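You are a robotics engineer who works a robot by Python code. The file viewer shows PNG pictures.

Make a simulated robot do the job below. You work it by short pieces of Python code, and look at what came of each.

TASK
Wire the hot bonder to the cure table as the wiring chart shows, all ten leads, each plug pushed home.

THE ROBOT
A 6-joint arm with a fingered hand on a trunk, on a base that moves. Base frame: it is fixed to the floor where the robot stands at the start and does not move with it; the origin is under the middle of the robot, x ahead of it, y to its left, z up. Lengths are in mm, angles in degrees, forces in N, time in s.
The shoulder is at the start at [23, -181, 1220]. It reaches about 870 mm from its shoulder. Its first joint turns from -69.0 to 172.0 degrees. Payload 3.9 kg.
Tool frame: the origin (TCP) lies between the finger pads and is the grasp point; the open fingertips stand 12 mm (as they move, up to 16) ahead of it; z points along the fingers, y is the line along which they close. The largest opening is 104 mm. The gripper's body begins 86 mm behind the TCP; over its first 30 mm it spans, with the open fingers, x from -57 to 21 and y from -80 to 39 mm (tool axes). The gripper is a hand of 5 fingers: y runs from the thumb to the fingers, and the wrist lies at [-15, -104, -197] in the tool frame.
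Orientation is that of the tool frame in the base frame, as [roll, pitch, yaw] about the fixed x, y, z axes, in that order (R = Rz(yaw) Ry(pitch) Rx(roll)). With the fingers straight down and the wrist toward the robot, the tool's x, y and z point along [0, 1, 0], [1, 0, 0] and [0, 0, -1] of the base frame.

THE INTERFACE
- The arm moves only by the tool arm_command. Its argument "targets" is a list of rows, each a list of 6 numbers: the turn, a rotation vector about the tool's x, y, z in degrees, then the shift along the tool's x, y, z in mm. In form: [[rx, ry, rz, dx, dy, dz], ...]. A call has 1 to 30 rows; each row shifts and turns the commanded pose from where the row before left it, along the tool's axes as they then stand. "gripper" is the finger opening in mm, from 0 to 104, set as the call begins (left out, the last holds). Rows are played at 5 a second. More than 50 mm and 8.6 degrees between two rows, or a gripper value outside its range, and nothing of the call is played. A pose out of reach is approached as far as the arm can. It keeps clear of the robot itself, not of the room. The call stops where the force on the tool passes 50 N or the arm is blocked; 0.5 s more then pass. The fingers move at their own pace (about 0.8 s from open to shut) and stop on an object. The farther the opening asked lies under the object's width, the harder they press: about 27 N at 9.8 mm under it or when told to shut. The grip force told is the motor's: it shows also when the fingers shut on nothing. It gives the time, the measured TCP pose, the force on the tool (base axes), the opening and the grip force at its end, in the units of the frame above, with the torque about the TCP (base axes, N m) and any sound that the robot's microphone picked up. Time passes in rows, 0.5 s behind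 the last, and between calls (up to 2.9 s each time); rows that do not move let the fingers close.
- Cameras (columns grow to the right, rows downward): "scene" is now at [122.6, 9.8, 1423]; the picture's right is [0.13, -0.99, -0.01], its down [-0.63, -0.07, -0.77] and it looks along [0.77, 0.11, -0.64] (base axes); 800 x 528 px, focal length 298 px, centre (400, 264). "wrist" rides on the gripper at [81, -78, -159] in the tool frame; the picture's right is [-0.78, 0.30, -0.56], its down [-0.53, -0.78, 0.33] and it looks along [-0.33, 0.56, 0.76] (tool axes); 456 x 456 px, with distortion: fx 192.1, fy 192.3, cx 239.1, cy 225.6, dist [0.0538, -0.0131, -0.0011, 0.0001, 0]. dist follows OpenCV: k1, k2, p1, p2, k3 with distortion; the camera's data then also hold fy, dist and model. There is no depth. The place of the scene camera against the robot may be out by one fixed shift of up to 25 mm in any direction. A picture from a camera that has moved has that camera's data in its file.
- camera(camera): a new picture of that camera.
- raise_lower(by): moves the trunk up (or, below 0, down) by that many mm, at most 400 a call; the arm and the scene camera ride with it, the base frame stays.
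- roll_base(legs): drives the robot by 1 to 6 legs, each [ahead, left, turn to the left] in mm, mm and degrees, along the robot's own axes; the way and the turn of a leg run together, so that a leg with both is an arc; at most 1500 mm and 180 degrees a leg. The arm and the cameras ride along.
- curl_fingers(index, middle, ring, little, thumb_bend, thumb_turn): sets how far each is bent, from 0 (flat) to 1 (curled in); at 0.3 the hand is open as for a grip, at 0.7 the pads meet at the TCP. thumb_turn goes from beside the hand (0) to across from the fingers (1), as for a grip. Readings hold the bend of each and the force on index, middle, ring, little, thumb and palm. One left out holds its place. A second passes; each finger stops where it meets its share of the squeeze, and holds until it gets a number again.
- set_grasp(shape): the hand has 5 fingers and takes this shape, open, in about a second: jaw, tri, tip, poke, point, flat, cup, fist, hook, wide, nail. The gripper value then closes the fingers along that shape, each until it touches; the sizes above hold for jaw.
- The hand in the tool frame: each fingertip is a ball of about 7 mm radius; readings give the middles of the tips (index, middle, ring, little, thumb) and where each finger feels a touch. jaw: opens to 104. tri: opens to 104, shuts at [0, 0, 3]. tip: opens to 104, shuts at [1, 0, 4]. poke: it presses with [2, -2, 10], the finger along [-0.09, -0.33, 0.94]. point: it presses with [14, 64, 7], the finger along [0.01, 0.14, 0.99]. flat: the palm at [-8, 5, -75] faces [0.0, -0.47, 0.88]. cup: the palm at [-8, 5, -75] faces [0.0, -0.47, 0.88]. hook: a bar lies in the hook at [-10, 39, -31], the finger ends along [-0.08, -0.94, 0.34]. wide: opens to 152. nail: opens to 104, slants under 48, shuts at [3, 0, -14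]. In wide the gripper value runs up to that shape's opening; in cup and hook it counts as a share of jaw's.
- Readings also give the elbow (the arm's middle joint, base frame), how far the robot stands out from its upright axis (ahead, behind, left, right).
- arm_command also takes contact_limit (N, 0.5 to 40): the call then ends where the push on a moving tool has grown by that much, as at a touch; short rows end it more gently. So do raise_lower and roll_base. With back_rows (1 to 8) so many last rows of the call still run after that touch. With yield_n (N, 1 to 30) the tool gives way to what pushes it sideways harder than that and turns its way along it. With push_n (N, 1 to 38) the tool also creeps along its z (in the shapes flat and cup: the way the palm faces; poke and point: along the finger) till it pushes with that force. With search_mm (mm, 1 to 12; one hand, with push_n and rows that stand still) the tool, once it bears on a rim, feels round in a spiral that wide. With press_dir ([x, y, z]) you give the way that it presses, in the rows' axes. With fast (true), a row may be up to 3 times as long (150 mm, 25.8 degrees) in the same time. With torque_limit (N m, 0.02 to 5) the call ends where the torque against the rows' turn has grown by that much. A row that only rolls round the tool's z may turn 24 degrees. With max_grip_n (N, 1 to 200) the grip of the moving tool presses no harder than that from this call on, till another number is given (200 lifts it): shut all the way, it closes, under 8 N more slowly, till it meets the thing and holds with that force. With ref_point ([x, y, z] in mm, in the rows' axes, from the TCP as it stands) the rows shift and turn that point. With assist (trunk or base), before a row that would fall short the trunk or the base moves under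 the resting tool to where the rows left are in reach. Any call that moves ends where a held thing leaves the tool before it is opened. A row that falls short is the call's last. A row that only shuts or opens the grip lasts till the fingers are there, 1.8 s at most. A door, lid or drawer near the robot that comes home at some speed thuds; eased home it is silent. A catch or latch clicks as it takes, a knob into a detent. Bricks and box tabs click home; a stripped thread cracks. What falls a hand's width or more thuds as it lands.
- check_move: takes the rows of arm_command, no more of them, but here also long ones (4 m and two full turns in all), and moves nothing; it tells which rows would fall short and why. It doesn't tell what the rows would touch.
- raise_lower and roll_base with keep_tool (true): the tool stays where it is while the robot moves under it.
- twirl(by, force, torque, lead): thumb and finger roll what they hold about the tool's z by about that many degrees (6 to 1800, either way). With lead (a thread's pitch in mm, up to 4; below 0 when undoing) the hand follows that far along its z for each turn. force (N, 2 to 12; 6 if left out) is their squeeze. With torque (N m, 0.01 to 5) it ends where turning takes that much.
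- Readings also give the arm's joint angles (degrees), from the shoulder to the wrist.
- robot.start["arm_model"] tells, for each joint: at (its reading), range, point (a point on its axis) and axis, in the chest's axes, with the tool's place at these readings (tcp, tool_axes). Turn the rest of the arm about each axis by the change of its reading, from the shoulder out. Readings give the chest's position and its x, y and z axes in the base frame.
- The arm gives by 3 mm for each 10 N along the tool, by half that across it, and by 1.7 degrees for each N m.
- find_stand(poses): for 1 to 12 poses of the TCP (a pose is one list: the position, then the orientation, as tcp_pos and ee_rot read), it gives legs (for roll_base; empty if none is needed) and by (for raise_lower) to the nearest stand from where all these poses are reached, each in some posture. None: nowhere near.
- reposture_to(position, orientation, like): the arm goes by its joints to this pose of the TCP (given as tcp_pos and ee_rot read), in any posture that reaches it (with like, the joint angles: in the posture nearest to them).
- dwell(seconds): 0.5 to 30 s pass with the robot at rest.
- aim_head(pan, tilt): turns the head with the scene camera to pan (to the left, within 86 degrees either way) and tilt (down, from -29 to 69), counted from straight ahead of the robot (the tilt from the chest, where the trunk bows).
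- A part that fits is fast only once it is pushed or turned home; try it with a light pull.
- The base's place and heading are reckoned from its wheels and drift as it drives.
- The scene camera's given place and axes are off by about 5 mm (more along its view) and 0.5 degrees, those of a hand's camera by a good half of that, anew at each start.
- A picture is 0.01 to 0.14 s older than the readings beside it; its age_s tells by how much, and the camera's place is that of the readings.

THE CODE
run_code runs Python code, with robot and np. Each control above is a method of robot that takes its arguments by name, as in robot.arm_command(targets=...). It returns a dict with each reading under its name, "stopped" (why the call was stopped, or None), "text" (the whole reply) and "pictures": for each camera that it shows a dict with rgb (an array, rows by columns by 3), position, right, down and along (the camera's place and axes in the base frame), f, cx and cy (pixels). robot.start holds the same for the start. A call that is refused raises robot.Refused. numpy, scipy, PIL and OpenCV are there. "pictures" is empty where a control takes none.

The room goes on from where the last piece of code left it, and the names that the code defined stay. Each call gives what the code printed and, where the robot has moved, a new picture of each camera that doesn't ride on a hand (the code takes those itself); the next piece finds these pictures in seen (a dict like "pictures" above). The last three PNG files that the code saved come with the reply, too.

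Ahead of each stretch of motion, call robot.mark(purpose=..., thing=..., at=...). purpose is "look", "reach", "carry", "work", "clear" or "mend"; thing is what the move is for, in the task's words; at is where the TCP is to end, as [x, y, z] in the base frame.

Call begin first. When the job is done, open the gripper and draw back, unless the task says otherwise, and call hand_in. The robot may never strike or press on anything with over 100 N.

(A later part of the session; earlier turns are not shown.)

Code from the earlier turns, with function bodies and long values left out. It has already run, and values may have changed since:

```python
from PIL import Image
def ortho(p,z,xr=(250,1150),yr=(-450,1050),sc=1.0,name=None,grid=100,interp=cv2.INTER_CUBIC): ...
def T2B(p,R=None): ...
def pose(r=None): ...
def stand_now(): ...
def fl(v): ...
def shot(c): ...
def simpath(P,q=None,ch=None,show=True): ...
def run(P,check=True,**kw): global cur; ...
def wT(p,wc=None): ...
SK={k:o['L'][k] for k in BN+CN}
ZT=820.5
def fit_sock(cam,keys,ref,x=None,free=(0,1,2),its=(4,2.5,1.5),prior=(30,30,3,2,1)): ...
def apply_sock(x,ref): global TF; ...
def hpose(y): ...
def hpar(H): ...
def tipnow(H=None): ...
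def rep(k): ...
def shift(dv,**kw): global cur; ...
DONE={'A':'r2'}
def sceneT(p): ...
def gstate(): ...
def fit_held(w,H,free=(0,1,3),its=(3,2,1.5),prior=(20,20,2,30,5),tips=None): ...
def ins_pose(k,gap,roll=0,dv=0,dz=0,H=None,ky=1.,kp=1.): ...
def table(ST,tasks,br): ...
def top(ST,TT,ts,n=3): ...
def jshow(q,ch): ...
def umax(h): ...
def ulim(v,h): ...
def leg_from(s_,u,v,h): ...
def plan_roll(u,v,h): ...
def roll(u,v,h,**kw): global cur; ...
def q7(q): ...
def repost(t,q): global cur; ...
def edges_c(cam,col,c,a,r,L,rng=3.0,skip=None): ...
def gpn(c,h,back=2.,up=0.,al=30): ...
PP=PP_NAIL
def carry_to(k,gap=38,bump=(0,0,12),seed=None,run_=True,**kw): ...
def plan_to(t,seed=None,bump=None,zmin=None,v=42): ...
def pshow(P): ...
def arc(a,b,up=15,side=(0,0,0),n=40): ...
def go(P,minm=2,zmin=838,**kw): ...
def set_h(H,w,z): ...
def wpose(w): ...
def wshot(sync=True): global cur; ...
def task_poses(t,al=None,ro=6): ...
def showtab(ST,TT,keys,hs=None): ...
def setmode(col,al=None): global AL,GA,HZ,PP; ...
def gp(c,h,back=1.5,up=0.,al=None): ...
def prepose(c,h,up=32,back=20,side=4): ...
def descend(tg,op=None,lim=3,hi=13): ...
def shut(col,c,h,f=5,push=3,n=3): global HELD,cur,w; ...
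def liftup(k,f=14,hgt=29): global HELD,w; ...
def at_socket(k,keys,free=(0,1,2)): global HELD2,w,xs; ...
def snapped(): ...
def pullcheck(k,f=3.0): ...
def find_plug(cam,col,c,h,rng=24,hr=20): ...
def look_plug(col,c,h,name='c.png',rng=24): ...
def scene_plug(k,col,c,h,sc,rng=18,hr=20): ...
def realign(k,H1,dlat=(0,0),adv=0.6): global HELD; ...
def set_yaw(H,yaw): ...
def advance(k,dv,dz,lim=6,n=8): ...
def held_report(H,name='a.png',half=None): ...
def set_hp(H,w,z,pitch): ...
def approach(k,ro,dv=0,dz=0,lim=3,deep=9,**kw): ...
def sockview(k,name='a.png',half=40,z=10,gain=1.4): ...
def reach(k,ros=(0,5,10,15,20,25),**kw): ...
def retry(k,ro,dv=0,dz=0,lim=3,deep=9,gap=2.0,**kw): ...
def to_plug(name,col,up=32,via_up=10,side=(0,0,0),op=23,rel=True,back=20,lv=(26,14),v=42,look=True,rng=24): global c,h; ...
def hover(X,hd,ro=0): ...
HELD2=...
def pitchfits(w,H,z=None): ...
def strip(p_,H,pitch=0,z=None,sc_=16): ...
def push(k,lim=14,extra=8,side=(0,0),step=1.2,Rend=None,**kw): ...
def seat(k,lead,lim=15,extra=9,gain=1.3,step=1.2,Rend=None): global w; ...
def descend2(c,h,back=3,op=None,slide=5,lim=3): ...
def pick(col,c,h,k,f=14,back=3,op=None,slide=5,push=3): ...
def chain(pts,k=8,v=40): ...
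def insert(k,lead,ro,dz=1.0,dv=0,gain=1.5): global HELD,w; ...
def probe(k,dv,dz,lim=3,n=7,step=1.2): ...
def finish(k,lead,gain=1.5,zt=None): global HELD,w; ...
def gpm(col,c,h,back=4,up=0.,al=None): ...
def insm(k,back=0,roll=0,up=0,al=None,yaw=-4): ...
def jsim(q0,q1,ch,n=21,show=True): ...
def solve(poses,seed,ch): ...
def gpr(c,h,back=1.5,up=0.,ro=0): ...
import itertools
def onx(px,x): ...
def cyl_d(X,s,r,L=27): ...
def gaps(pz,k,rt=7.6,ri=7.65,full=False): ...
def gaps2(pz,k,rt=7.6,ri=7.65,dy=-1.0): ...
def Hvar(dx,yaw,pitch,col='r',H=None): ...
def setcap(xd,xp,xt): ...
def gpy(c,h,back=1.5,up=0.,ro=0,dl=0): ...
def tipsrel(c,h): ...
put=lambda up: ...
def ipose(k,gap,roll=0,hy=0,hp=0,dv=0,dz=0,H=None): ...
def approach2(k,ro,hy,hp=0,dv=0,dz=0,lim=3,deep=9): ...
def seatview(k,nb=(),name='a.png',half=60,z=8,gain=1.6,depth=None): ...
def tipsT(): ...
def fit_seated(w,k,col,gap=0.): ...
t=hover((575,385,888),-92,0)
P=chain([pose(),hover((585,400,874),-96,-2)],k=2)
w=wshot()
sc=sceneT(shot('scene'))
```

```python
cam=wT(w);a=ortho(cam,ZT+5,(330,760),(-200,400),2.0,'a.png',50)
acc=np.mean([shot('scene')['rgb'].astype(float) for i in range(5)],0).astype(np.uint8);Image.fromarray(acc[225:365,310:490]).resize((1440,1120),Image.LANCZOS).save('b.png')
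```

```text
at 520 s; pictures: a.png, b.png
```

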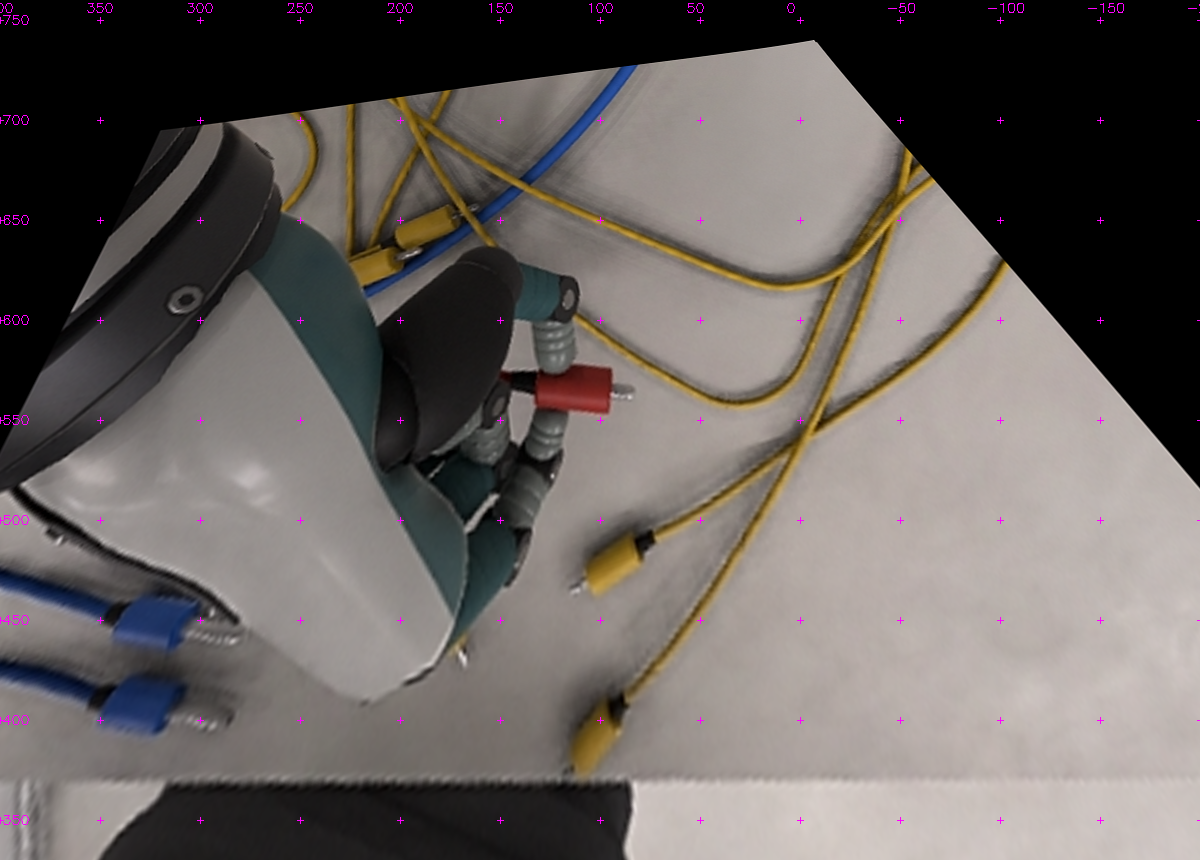

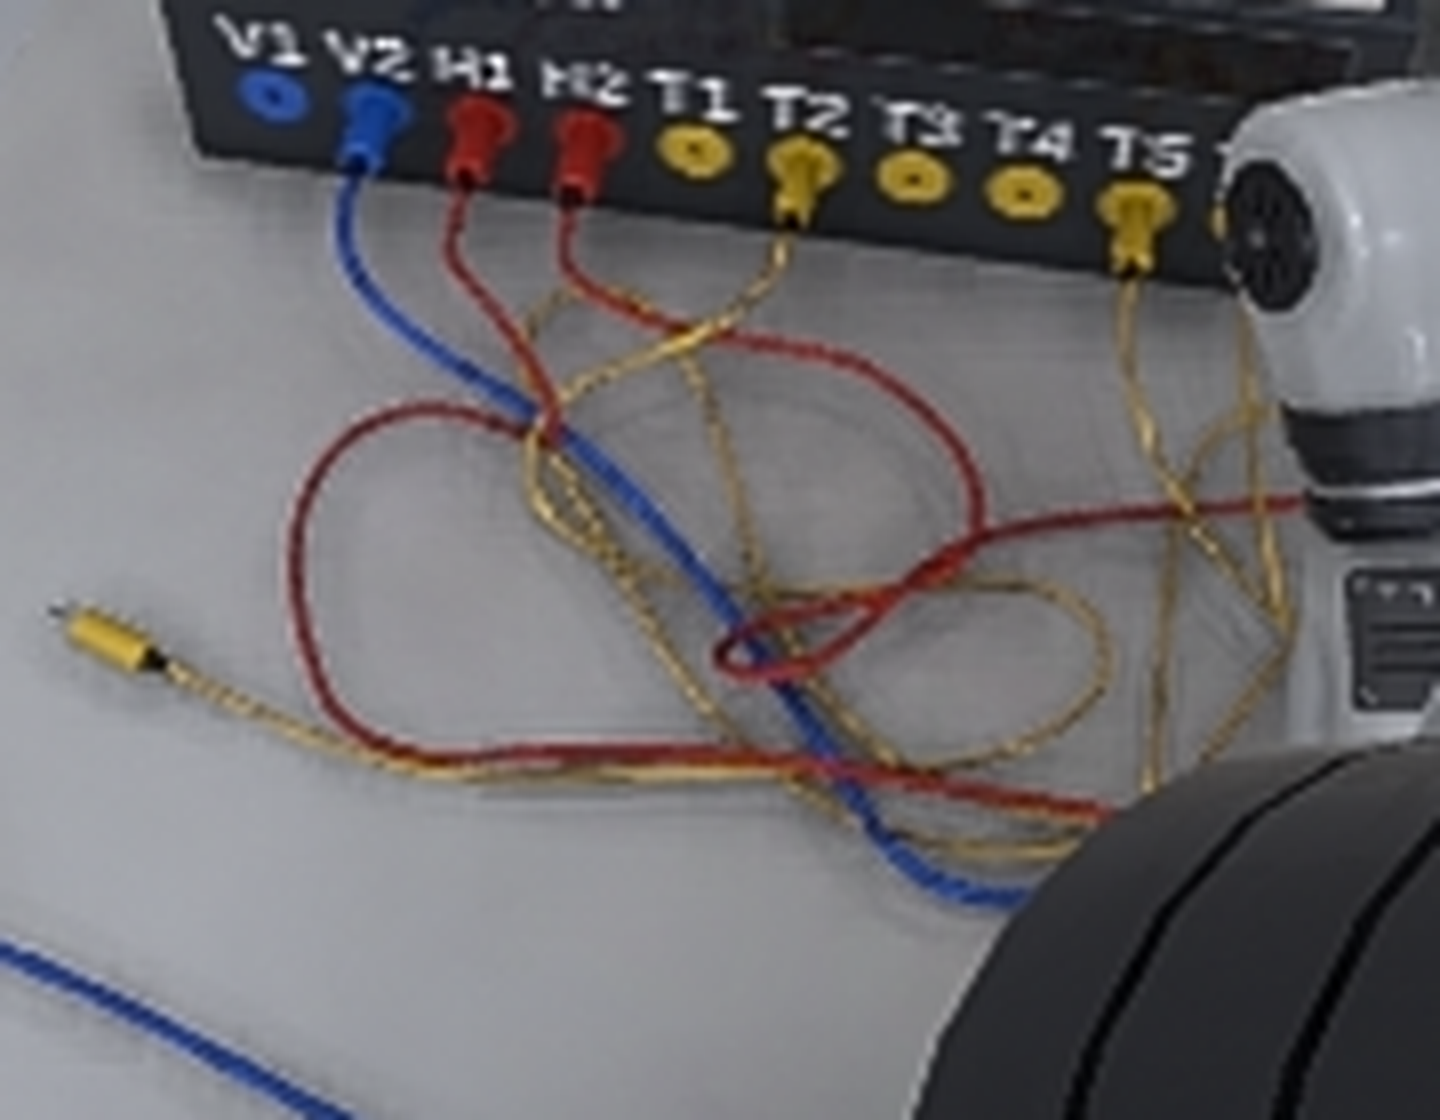

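```python
roll(ulim(150,64),150,64);gstate()
reach('E',(0,4,8))
ROLL=4;t=ins_pose('E',32,ROLL);a=pose();print((a[0]+a[1]@PP).round())
P=chain([a,hover((690,-72,888),-35,2),(t[0]+[-25,0,7],t[1]),t]);pshow(P);simpath(P)
```

```text
legs [[-136.927, -70.903, -1.114]] excess 0.0 clear 77
stand [137. 151.  64. 120.]
t 521.9 z 859.0 w 10.5 grip 8.6 [7.2, 0.0, 0.1, 0.0, 7.2, 0.0] tips [2.9, 12.2, -14.4] [3.5, -13.2, -16.2] touch [[3.7, 6.8, -13.2], None, None, None, [3.5, -8.1, -16.0]] F [-0.3 -0.4 -0.6] None
0 [-35.0, 73.0, 62.0, -137.0, 65.0, -22.0] m 25.0 E [0. 0. 0.] cl [49. 38. 30.] sg [45. 48. 50.]
4 [-40.0, 76.0, 62.0, -130.0, 59.0, -21.0] m 19.0 E [0. 0. 0.] cl [50. 39. 31.] sg [38. 42. 45.]
8 [-45.0, 78.0, 62.0, -122.0, 52.0, -20.0] m 11.0 E [0. 0. 0.] cl [51. 41. 32.] sg [28. 35. 39.]
[598. -45. 873.]
[[604, -47, 874], [614, -50, 876], [625, -53, 878], [636, -56, 879], [647, -59, 881], [658, -62, 883], [669, -65, 885], [680, -69, 886], [692, -72, 887], [709, -74, 884], [727, -77, 881], [745, -79, 878], [764, -82, 874], [784, -83, 869], [795, -83, 866]]
{'n': 15, 'err': np.float64(27.3), 'margin': [-29.0, 32.0, 59.0, 50.0, 26.0, 128.0], 'clear': 51, 'sigma': 2, 'step': 24, 'zmin': 851, 'qend': [-79.0, 101.0, 73.0, -110.0, 39.0, 8.0]}
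at 522 s; pictures: scene
```

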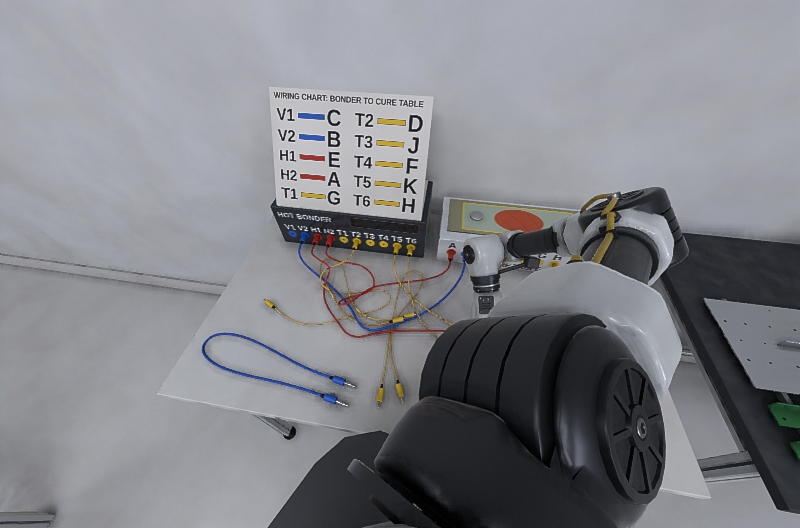

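```python
def pscore(P):
    Q,inf=simpath(P,show=False);return min(min(inf['margin']),15)+min(inf['sigma'],30)*0.5-inf['err']*3+min(inf['clear'],15)*0.3,inf
def autopath(mk,cands,n=5):
    res=[]
    for cd in cands:
        P=mk(*cd);s_,inf=pscore(P);res.append((s_-0.15*len(P),cd,inf,P))
    res.sort(key=lambda r:-r[0])
    for r in res[:n]: print(r[1],r[2]['n'],r[2]['margin'],'sg',r[2]['sigma'],'cl',r[2]['clear'],'err',r[2]['err'],'step',r[2]['step'])
    return res[0][3]
ROLL=0;t=ins_pose('E',30,ROLL)
P=autopath(lambda X,hh,ro:chain([a,hover(X,hh,ro),(t[0]+[-14,1,3],t[1]),t]),itertools.product([(700,-45,878),(720,-55,878),(740,-60,876)],(-65,-50,-35),(-6,-2,2)))
pshow(P)
sc=sceneT(shot('scene'));ortho(sc,ZT+5,(350,900),(-150,700),1.6,'a.png')
```

```text
((700, -45, 878), -65, -2) 14 [12.0, 64.0, 59.0, 33.0, 13.0, 129.0] sg 31 cl 75 err 0.0 step 10
((700, -45, 878), -65, 2) 14 [12.0, 64.0, 62.0, 33.0, 18.0, 129.0] sg 31 cl 75 err 0.0 step 9
((700, -45, 878), -50, -2) 14 [12.0, 64.0, 65.0, 33.0, 15.0, 129.0] sg 31 cl 75 err 0.0 step 8
((700, -45, 878), -50, 2) 14 [12.0, 64.0, 66.0, 33.0, 21.0, 128.0] sg 31 cl 75 err 0.0 step 7
((700, -45, 878), -35, -6) 14 [12.0, 64.0, 65.0, 33.0, 13.0, 128.0] sg 31 cl 75 err 0.0 step 10
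[[611, -45, 874], [635, -45, 875], [660, -45, 876], [684, -45, 877], [703, -47, 878], [714, -51, 876], [724, -55, 875], [734, -60, 874], [744, -64, 873], [755, -69, 872], [765, -73, 871], [776, -78, 869], [786, -81, 868], [797, -82, 866]]
at 522 s; pictures: a.png
```

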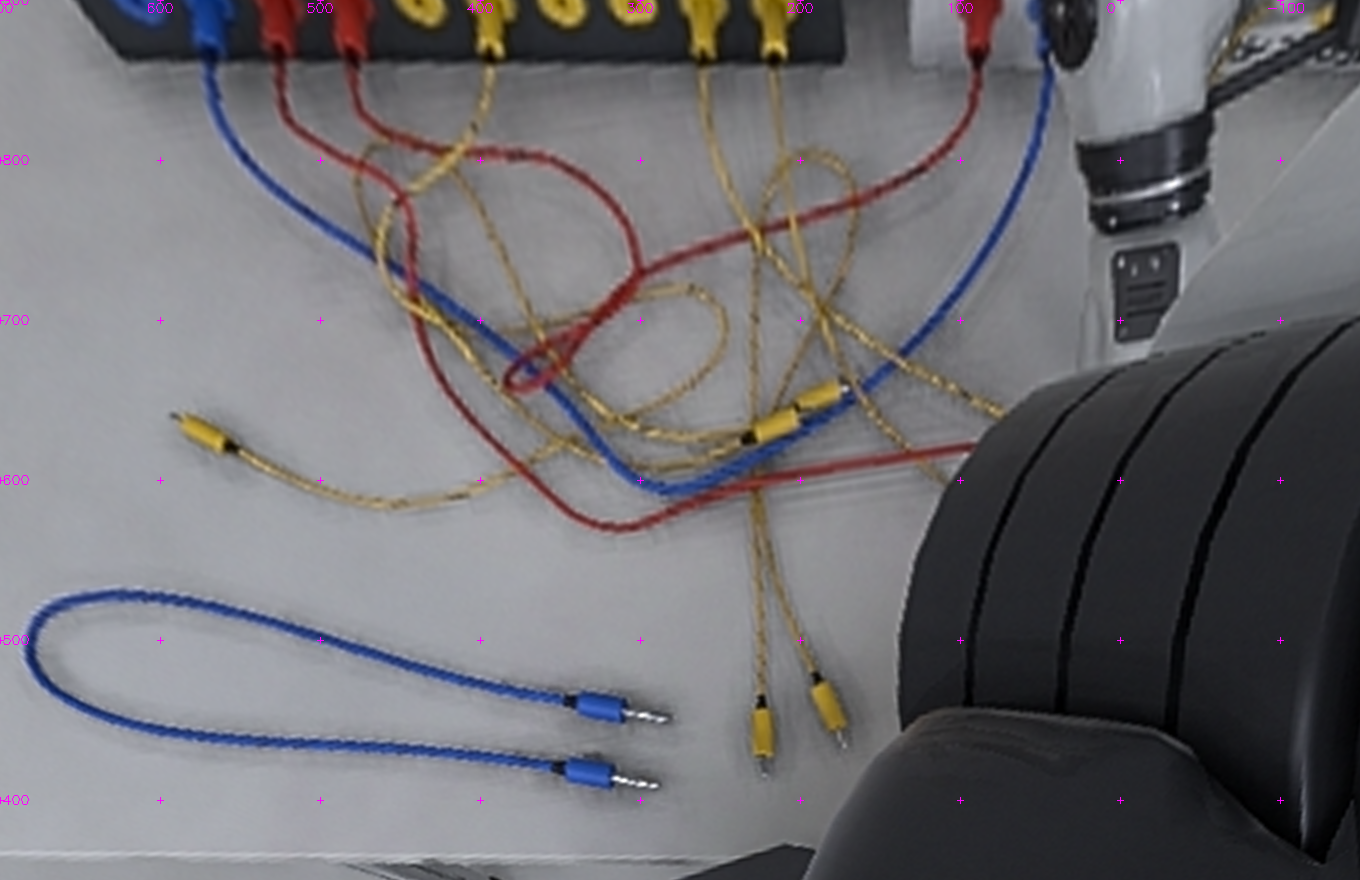

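```python
P=chain([a,hover((700,-45,880),-50,1),(t[0]+[-14,1,3],t[1]),t])
print(go(P,gripper=0,max_grip_n=20));gstate()
at_socket('E',['C','D','E','F','G'],free=(0,1,2));rep('E');pitchfits(w,HELD2)
```

```text
{'n': 14, 'err': np.float64(0.0), 'margin': [12.0, 64.0, 66.0, 33.0, 20.0, 128.0], 'clear': 75, 'sigma': 31, 'step': 7, 'zmin': 851, 'qend': [-50.0, 80.0, 74.0, -131.0, 63.0, -7.0]}
True
t 525.7 z 852.4 w 9.9 grip 9.6 [8.2, 0.0, 0.0, 0.0, 8.5, 0.0] tips [2.8, 10.4, -14.2] [3.6, -13.7, -15.1] touch [[2.6, 6.6, -13.7], None, None, None, [3.4, -9.5, -16.1]] F [-0.7  0.1 -0.3] None
held [ 3.2  0.1 13.4 -3.6  0. ] 0.09 | pitch free [ 3.4  0.  13.4 -3.   1.4] 0.09 | contacts mid [-3.8  1.5 14.7]
sock [0.02 2.76 0.03 0.   0.  ] {'C': 119, 'D': 84, 'E': 66, 'F': 56, 'G': 48} 0.09
tip-socket [-29.9  -2.7   0.7] F [-0.7  0.1 -0.3] w 9.9 touch [[2.6, 6.6, -13.7], [3.4, -9.5, -16.1]] []
[([2.6, 0.1, 13.4, -8.3, -9.1], 0.14), ([3.4, 0.0, 13.4, -3.0, 1.5], 0.09), ([3.2, 0.0, 13.4, 2.1, 11.2], 0.07)]
at 526 s; pictures: scene, a.png, b.png
```

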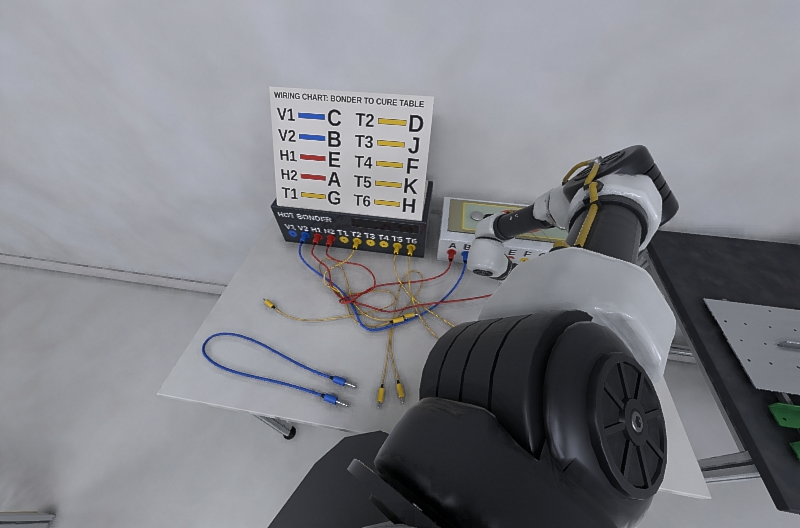

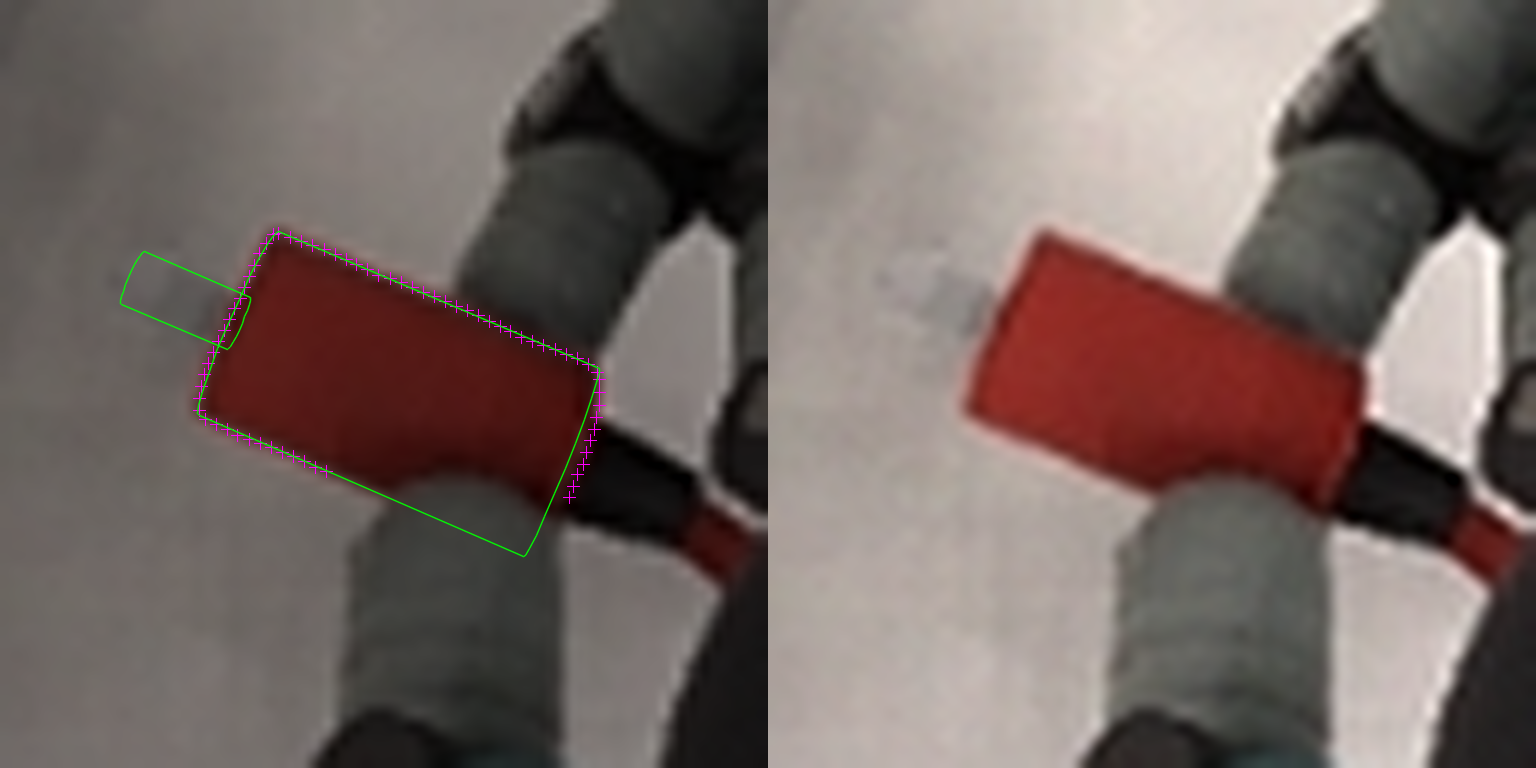

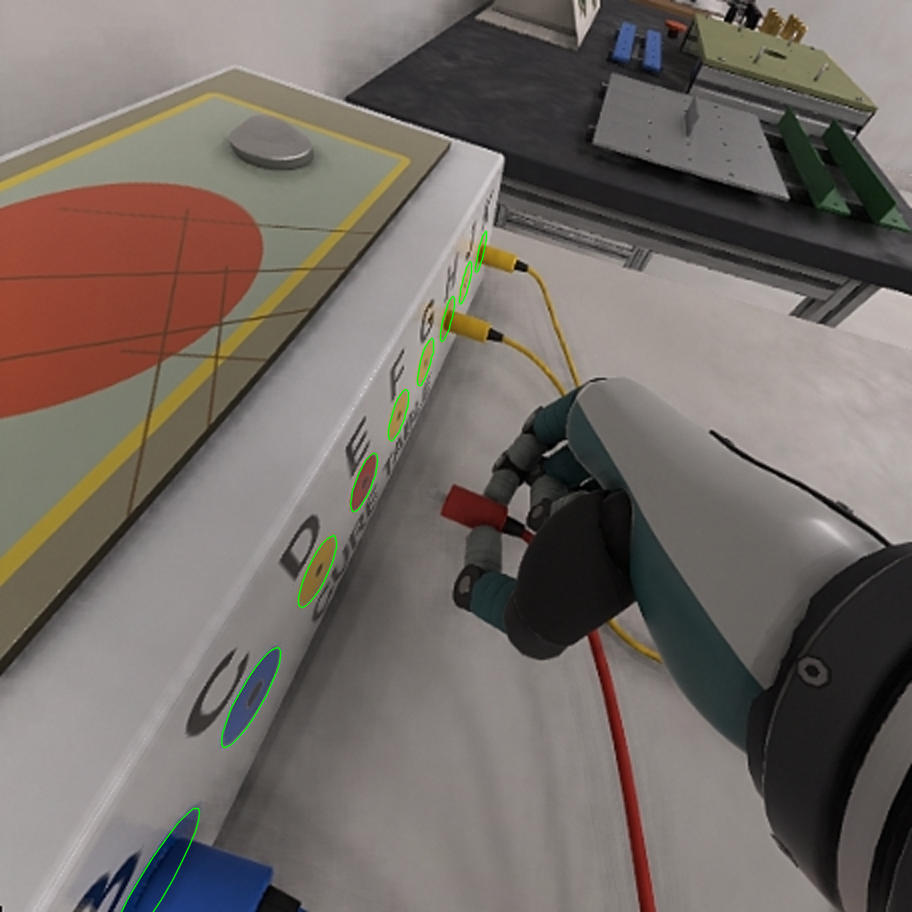

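```python
HELD=set_hp(HELD2,w,13.6,1.5);ROLL=0
print(insert('E','r1',ROLL,dz=0.3,gain=1.4));print(DONE)
```

```text
held [ 3.4  0.1 13.6 -2.9  1.5]
STOP stopped in row 10: the force on the tool changed by as much as was asked; the commanded pose now lies on the row's line, as far along as the tool got
tip-socket [ 2.2 -1.   0.9] F [ 0.2 -2.4 -2.1] w 9.9 touch [[7.0, 5.2, -10.4], [4.6, -7.9, -16.0]] ["stopped in row 10: the force on the tool changed by as much as was asked; the commanded pose now lies on the row's line, as far along as the tool got"]
tip-socket (picture) [ 1.4 -3.6  1. ]
on the face?
False
{'A': 'r2', 'H2': 'r2', 'T5': 'ye', 'T6': 'yf', 'K': 'ye', 'H': 'yf', 'B': 'bR', 'V2': 'bR', 'T2': 'ya', 'H1': 'r1'}
at 529 s; pictures: scene, b.png
```

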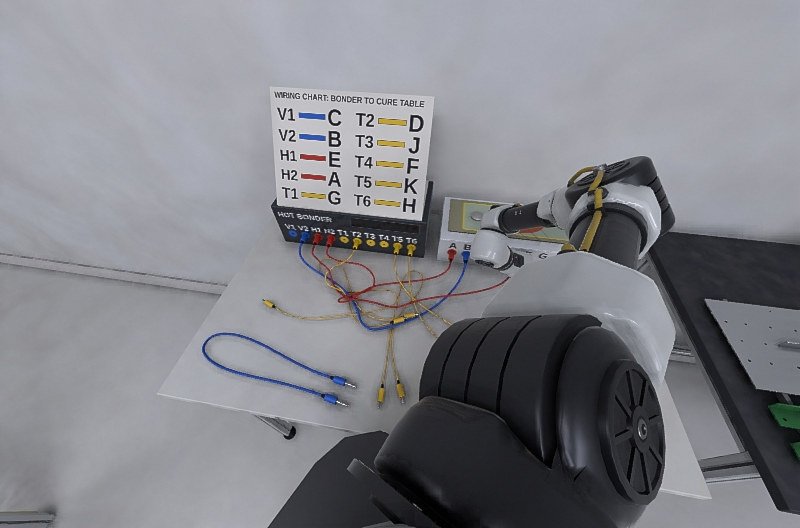

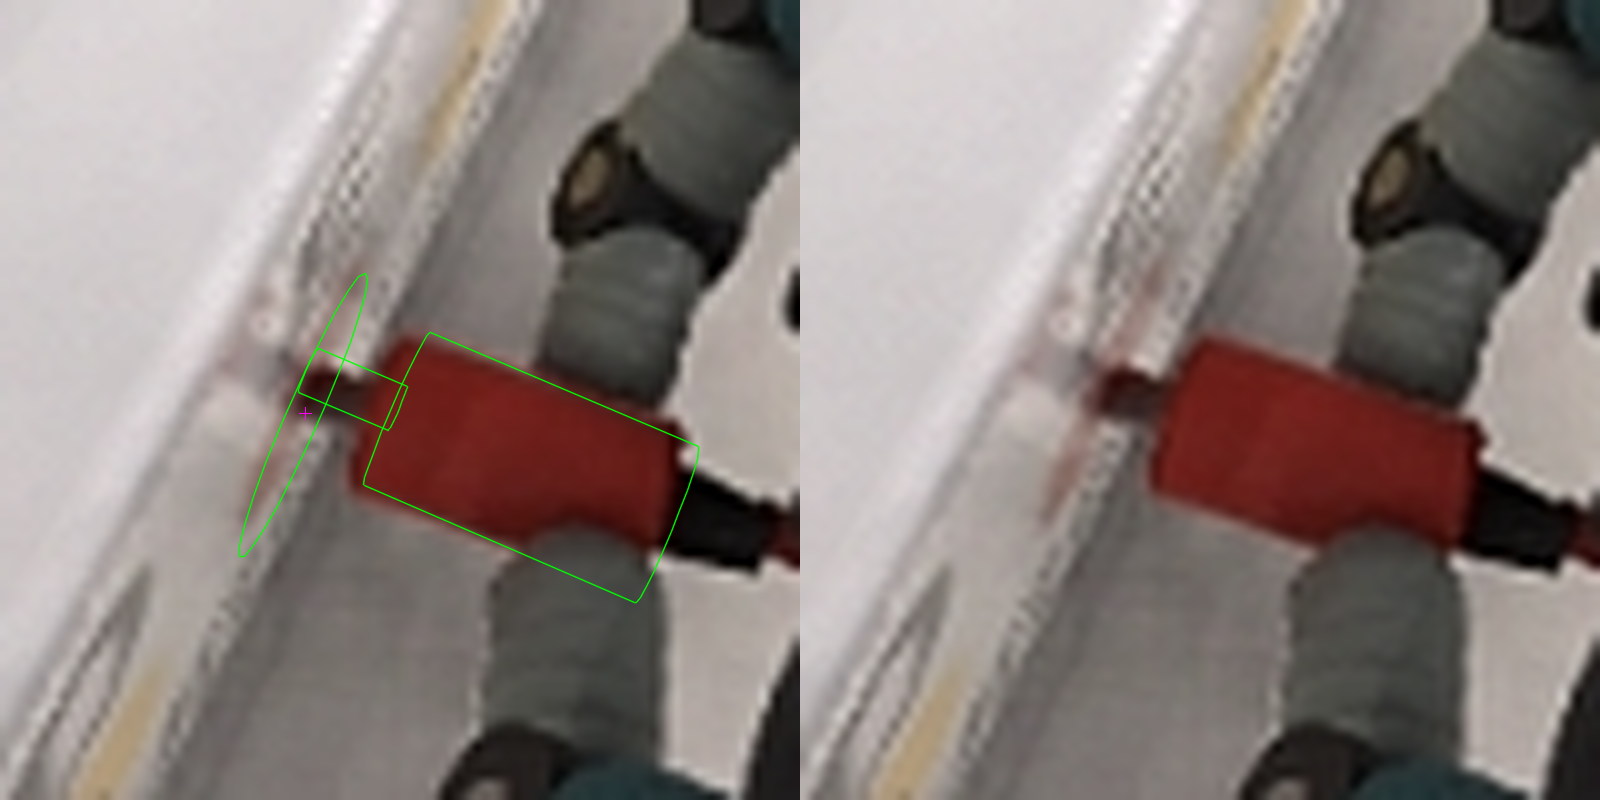

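```python
gstate();w=wshot();H=dict(HELD);y=hpar(H);y[0]+=2;y[3]=2;H['c'],H['a']=hpose(y)
H1,y1,e1,_=fit_held(w,H,its=(3,2,1.5));print(y1.round(1),e1);pitchfits(w,H1);print(tipnow(H1)-SK['E'])
p,R=pose();a_=R@H1['a'];print(np.degrees([np.arctan2(a_[1],a_[0]),np.arcsin(a_[2])]))
HELD=H1;w=seatview('E',depth=3.5,half=45,z=10,gain=1.3)
```

```text
t 528.7 z 852.3 w 9.9 grip 15.1 [13.8, 0.0, 0.1, 0.0, 11.4, 0.0] tips [4.2, 11.0, -14.1] [2.7, -14.9, -15.8] touch [[7.0, 5.2, -10.4], None, None, None, [4.6, -7.9, -16.0]] F [ 0.2 -2.4 -2.1] stopped in row 10: the force on the tool changed by as much as was asked; the commanded pose now lies on the row's line, as far along as the tool got
[ 2.8 -0.6 13.6 -2.4  1.5] 0.09532069892696882
[([2.1, -0.6, 13.6, -8.0, -9.6], 0.09), ([2.1, -0.6, 13.6, -8.0, -9.6], 0.09), ([2.7, -0.7, 13.6, 2.6, 10.9], 0.04)]
[2.9  0.35 2.27]
[0.51 0.1 ]
at 529 s; pictures: a.png
```

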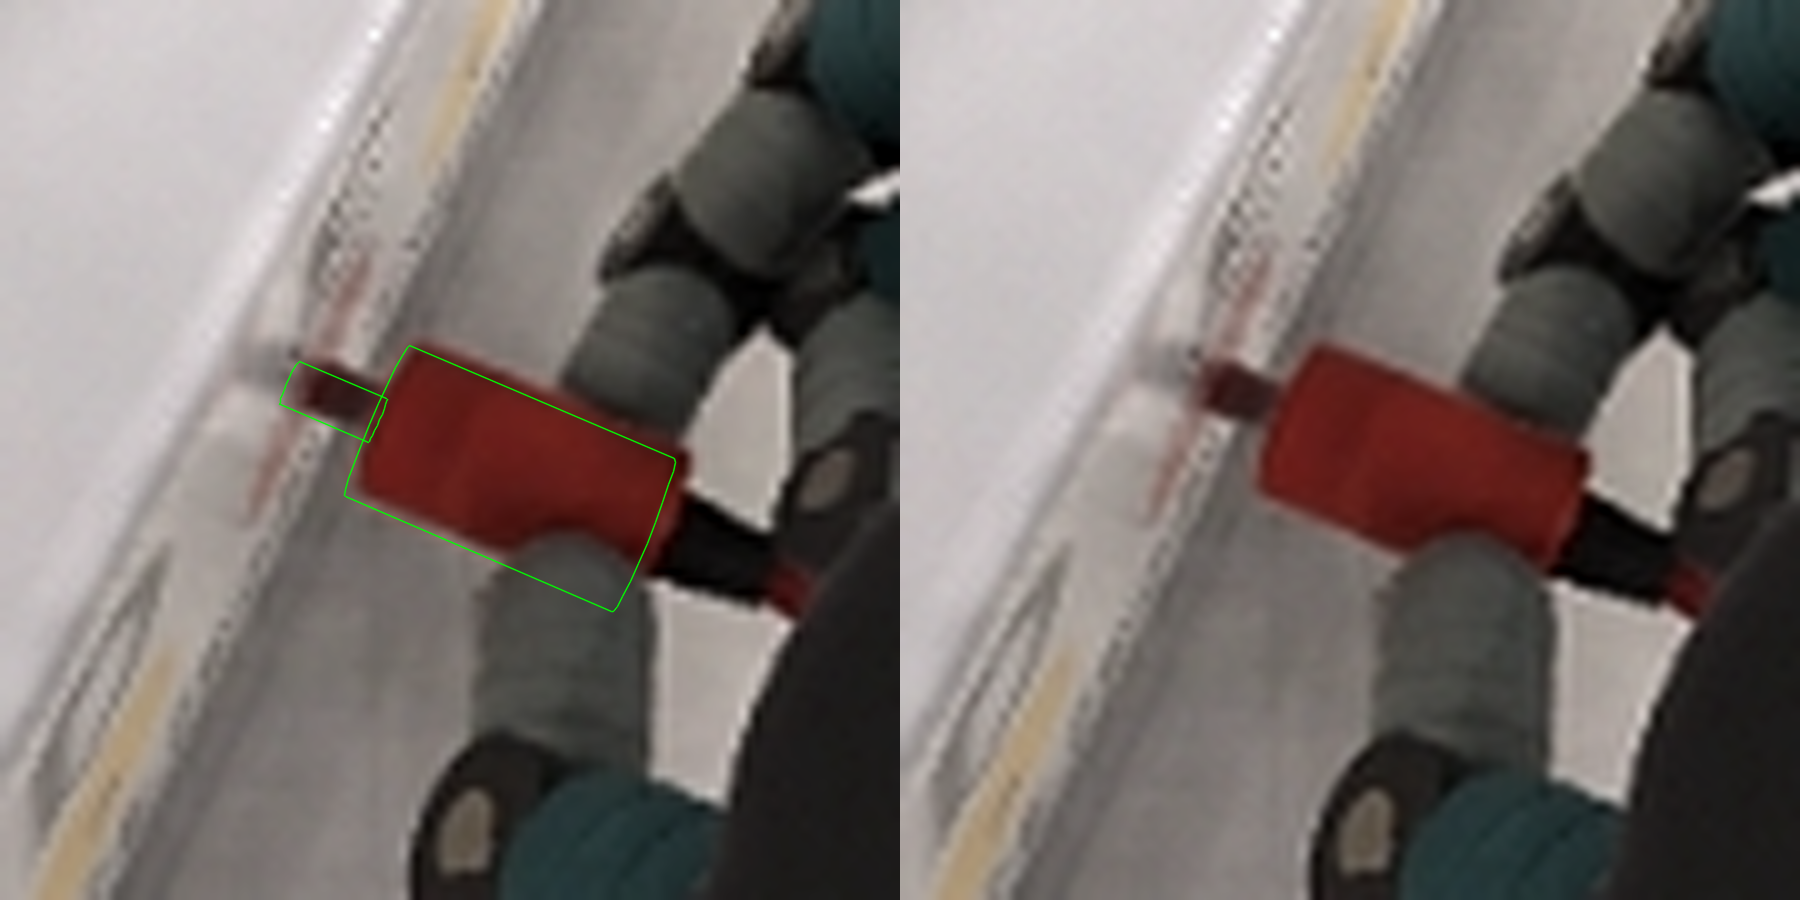

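```python
cur=robot.dwell(seconds=0.5);gstate();w=wshot();H1,y1,e1,_=fit_held(w,HELD,its=(3,2,1.5));print(y1.round(1),e1);pitchfits(w,H1);print(tipnow(H1)-SK['E'])
xs,n,e=fit_sock(wT(w),['C','D','F','G'],'E',free=(0,1),its=(4,2.5,1.5));print(xs,n,e)
w=seatview('E',depth=3.5,half=45,z=10,gain=1.3)
```

```text
t 530.0 z 854.0 w 9.1 grip 8.8 [8.0, 0.0, 0.0, 0.0, 9.3, 0.0] tips [3.2, 11.4, -13.1] [3.2, -14.3, -15.2] touch [[3.5, 7.3, -13.2], None, None, None, [3.2, -9.0, -16.2]] F [ 0.3  0.7 -0.2] None
[ 2.6 -0.  13.6 -2.5  1.5] 0.09969196349700837
[([1.9, 0.0, 13.6, -7.8, -9.1], 0.08), ([2.0, 0.1, 13.6, -7.8, -9.0], 0.08), ([2.6, -0.0, 13.6, 1.9, 10.2], 0.07)]
[2.19 1.24 1.28]
[1.2  0.53 0.   0.   0.  ] {'C': 100, 'D': 72, 'F': 47, 'G': 40} 0.22136133232368138
at 530 s; pictures: scene, a.png
```

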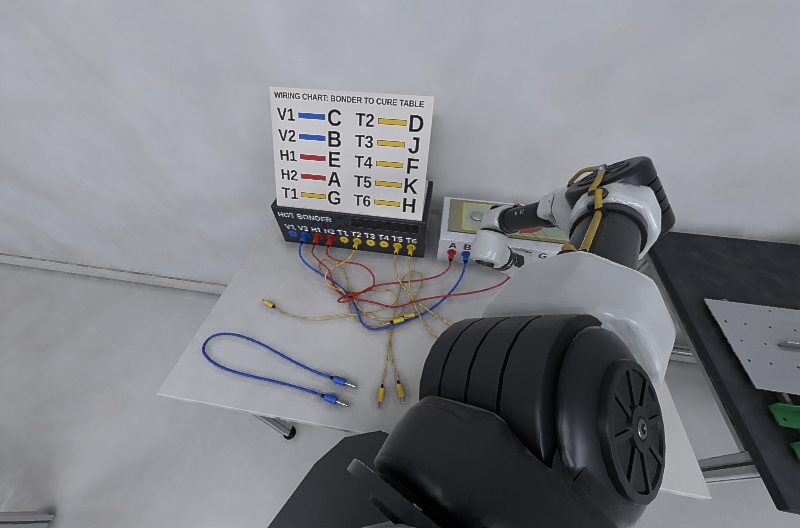

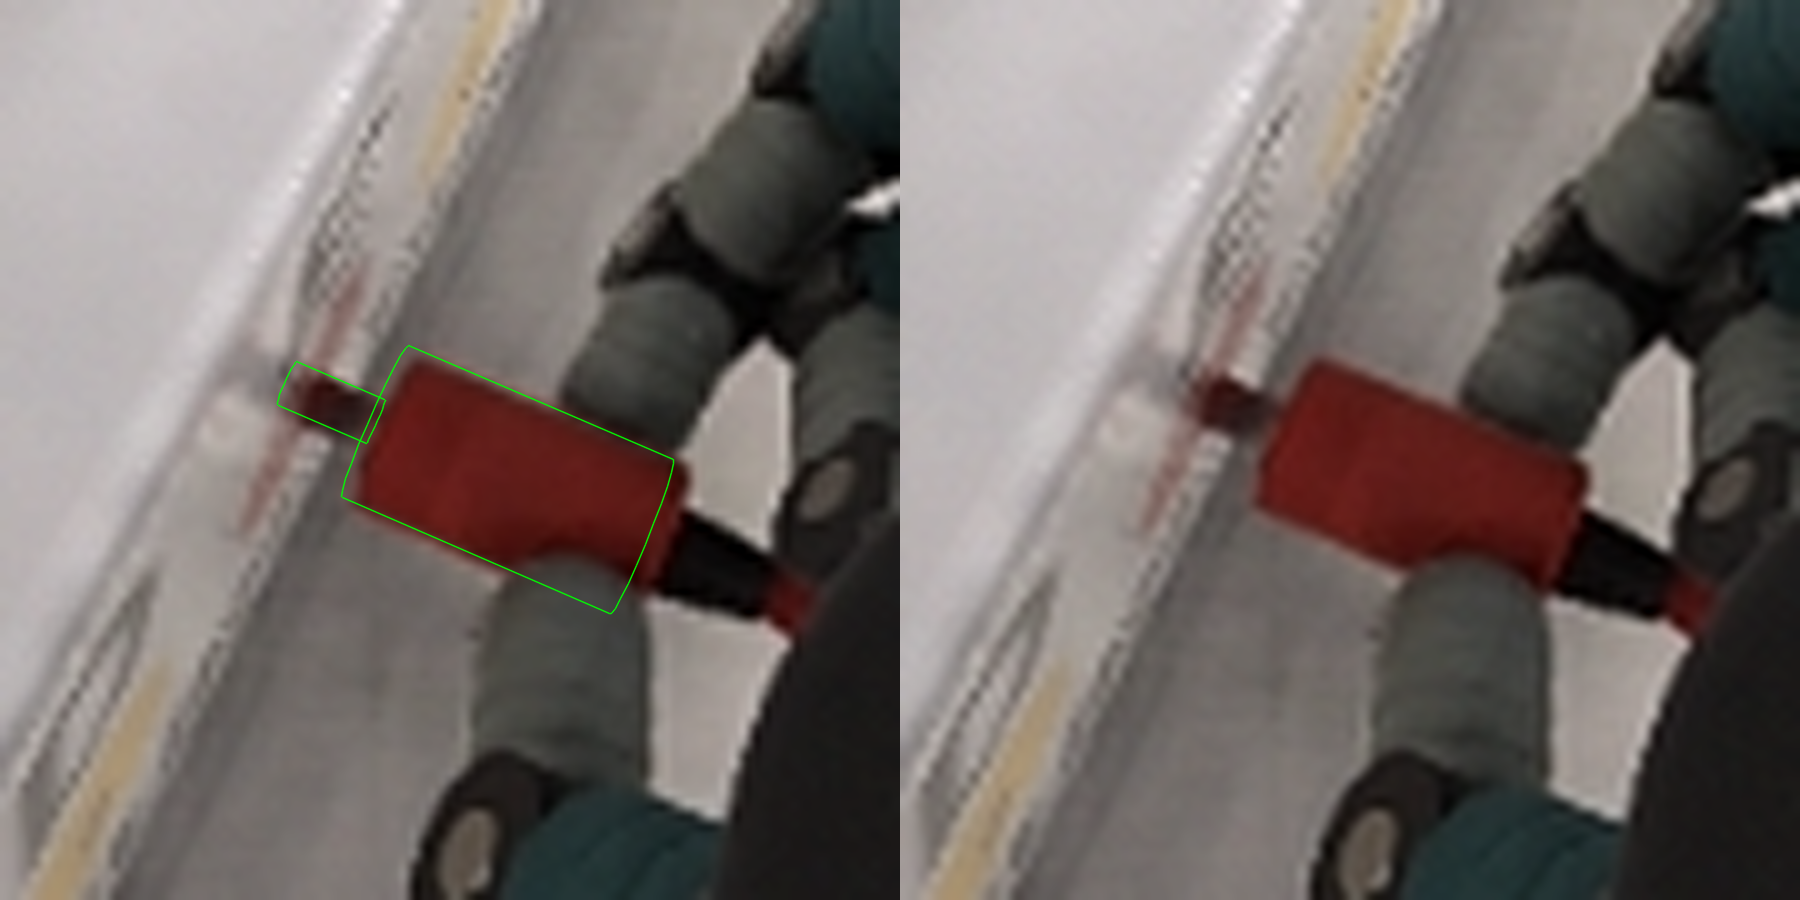

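```python
apply_sock(xs,'E');HELD=H1;w=wshot();print(tipnow()-SK['E'])
shift([[0,-0.5,-1.0]]+[[1.2,0,0]]*8,contact_limit=4);rep('E');w=seatview('E',depth=6,half=45,z=10,gain=1.3)
H1,y1,e1,_=fit_held(w,HELD,its=(3,2,1.5));print(y1.round(1),e1,tipnow(H1)-SK['E'])
```

```text
[0.98 0.71 1.28]
tip-socket [ 3.2 -1.5  0.3] F [-0.6  0.1  0.5] w 9.5 touch [[3.8, 7.2, -13.0], [2.8, -7.7, -16.0]] ["stopped in row 6: the force on the tool changed by as much as was asked; the commanded pose now lies on the row's line, as far along as the tool got"]
[ 2.8 -0.3 13.6 -0.2  1.5] 0.1018931969553023 [ 2.79 -0.15  0.23]
at 532 s; pictures: scene, a.png
```

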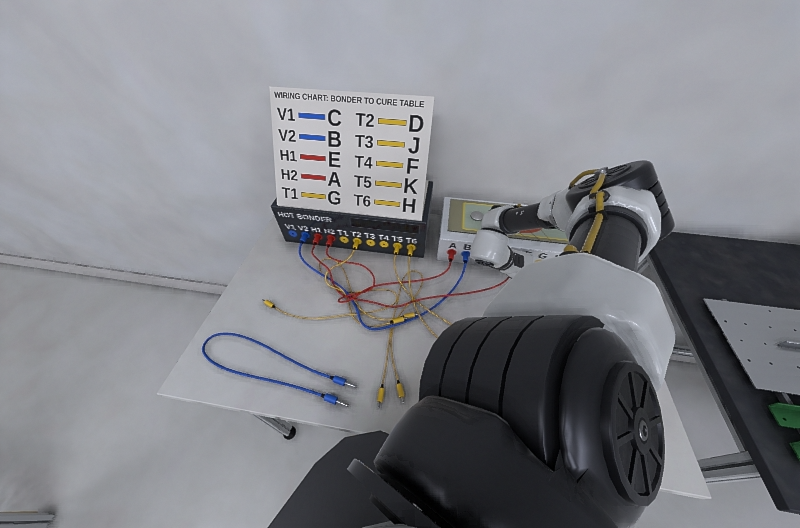

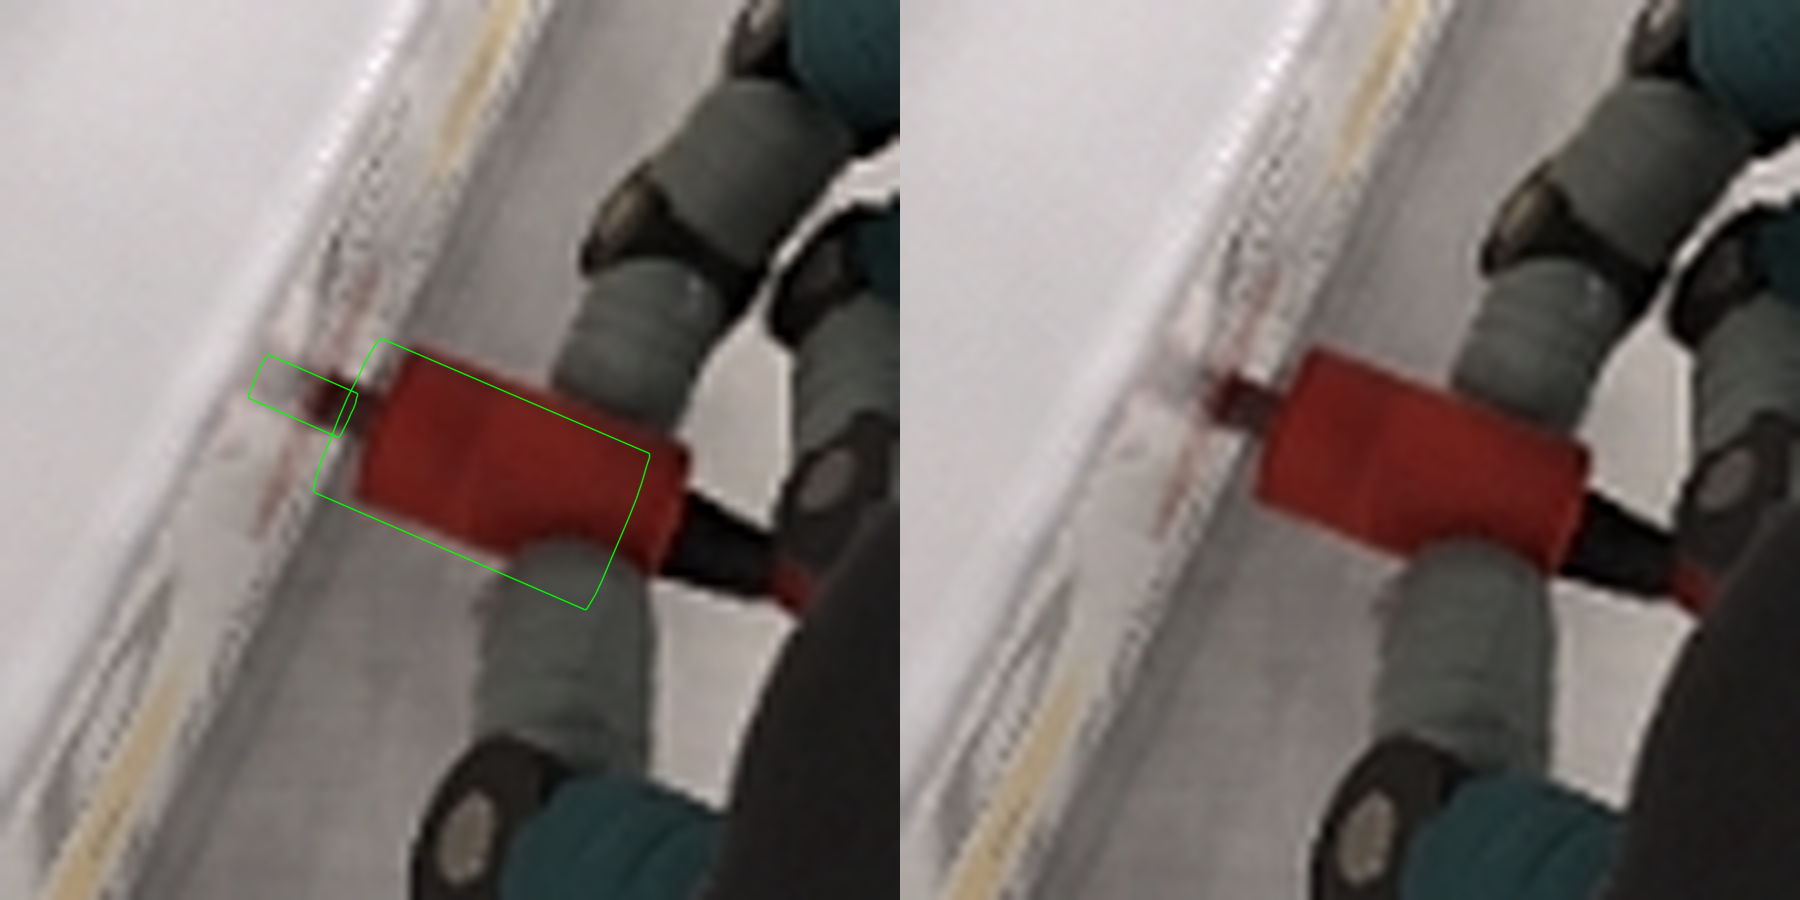

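```python
P=realign('E',H1,(0,0));P+=[(P[-1][0]+[1.2*i,0,0],P[-1][1]) for i in range(1,13)]
run(P,contact_limit=14,gripper=0,max_grip_n=22);rep('E');gstate();sn=snapped();print(sn)
if sn:
    ok=pullcheck('E')
    if ok: DONE['E']='r1'
w=seatview('E',half=45,z=10,gain=1.3);fit_seated(w,'E','r',0 if sn else 3)
```

```text
yaw 2.8 tip [ 2.8 -0.2  0.2]
tip-socket [11.2 -0.2  0.3] F [-13.7   1.   -2. ] w 9.3 touch [[3.9, 7.9, -12.5], [1.7, -8.3, -15.4]] ['heard: snap']
t 535.2 z 851.7 w 9.3 grip 22.1 [18.8, 0.0, 0.1, 0.0, 19.3, 0.0] tips [3.9, 10.0, -13.4] [0.9, -12.7, -15.2] touch [[3.9, 7.9, -12.5], None, None, None, [1.7, -8.3, -15.4]] F [-13.7   1.   -2. ] None
True
pull: from 13.7 to 2.2 moved -3.6 of 10.7
tip-socket [ 7.6  0.6 -0.2] F [ 2.2 -0.4 -2. ] w 8.9 touch [[4.2, 5.6, -13.9], [4.1, -8.6, -15.7]] []
E centre [-14.5   0.6   0. ] yaw,pitch [-2.4 -0. ] 0.12
at 537 s; pictures: scene, a.png
```

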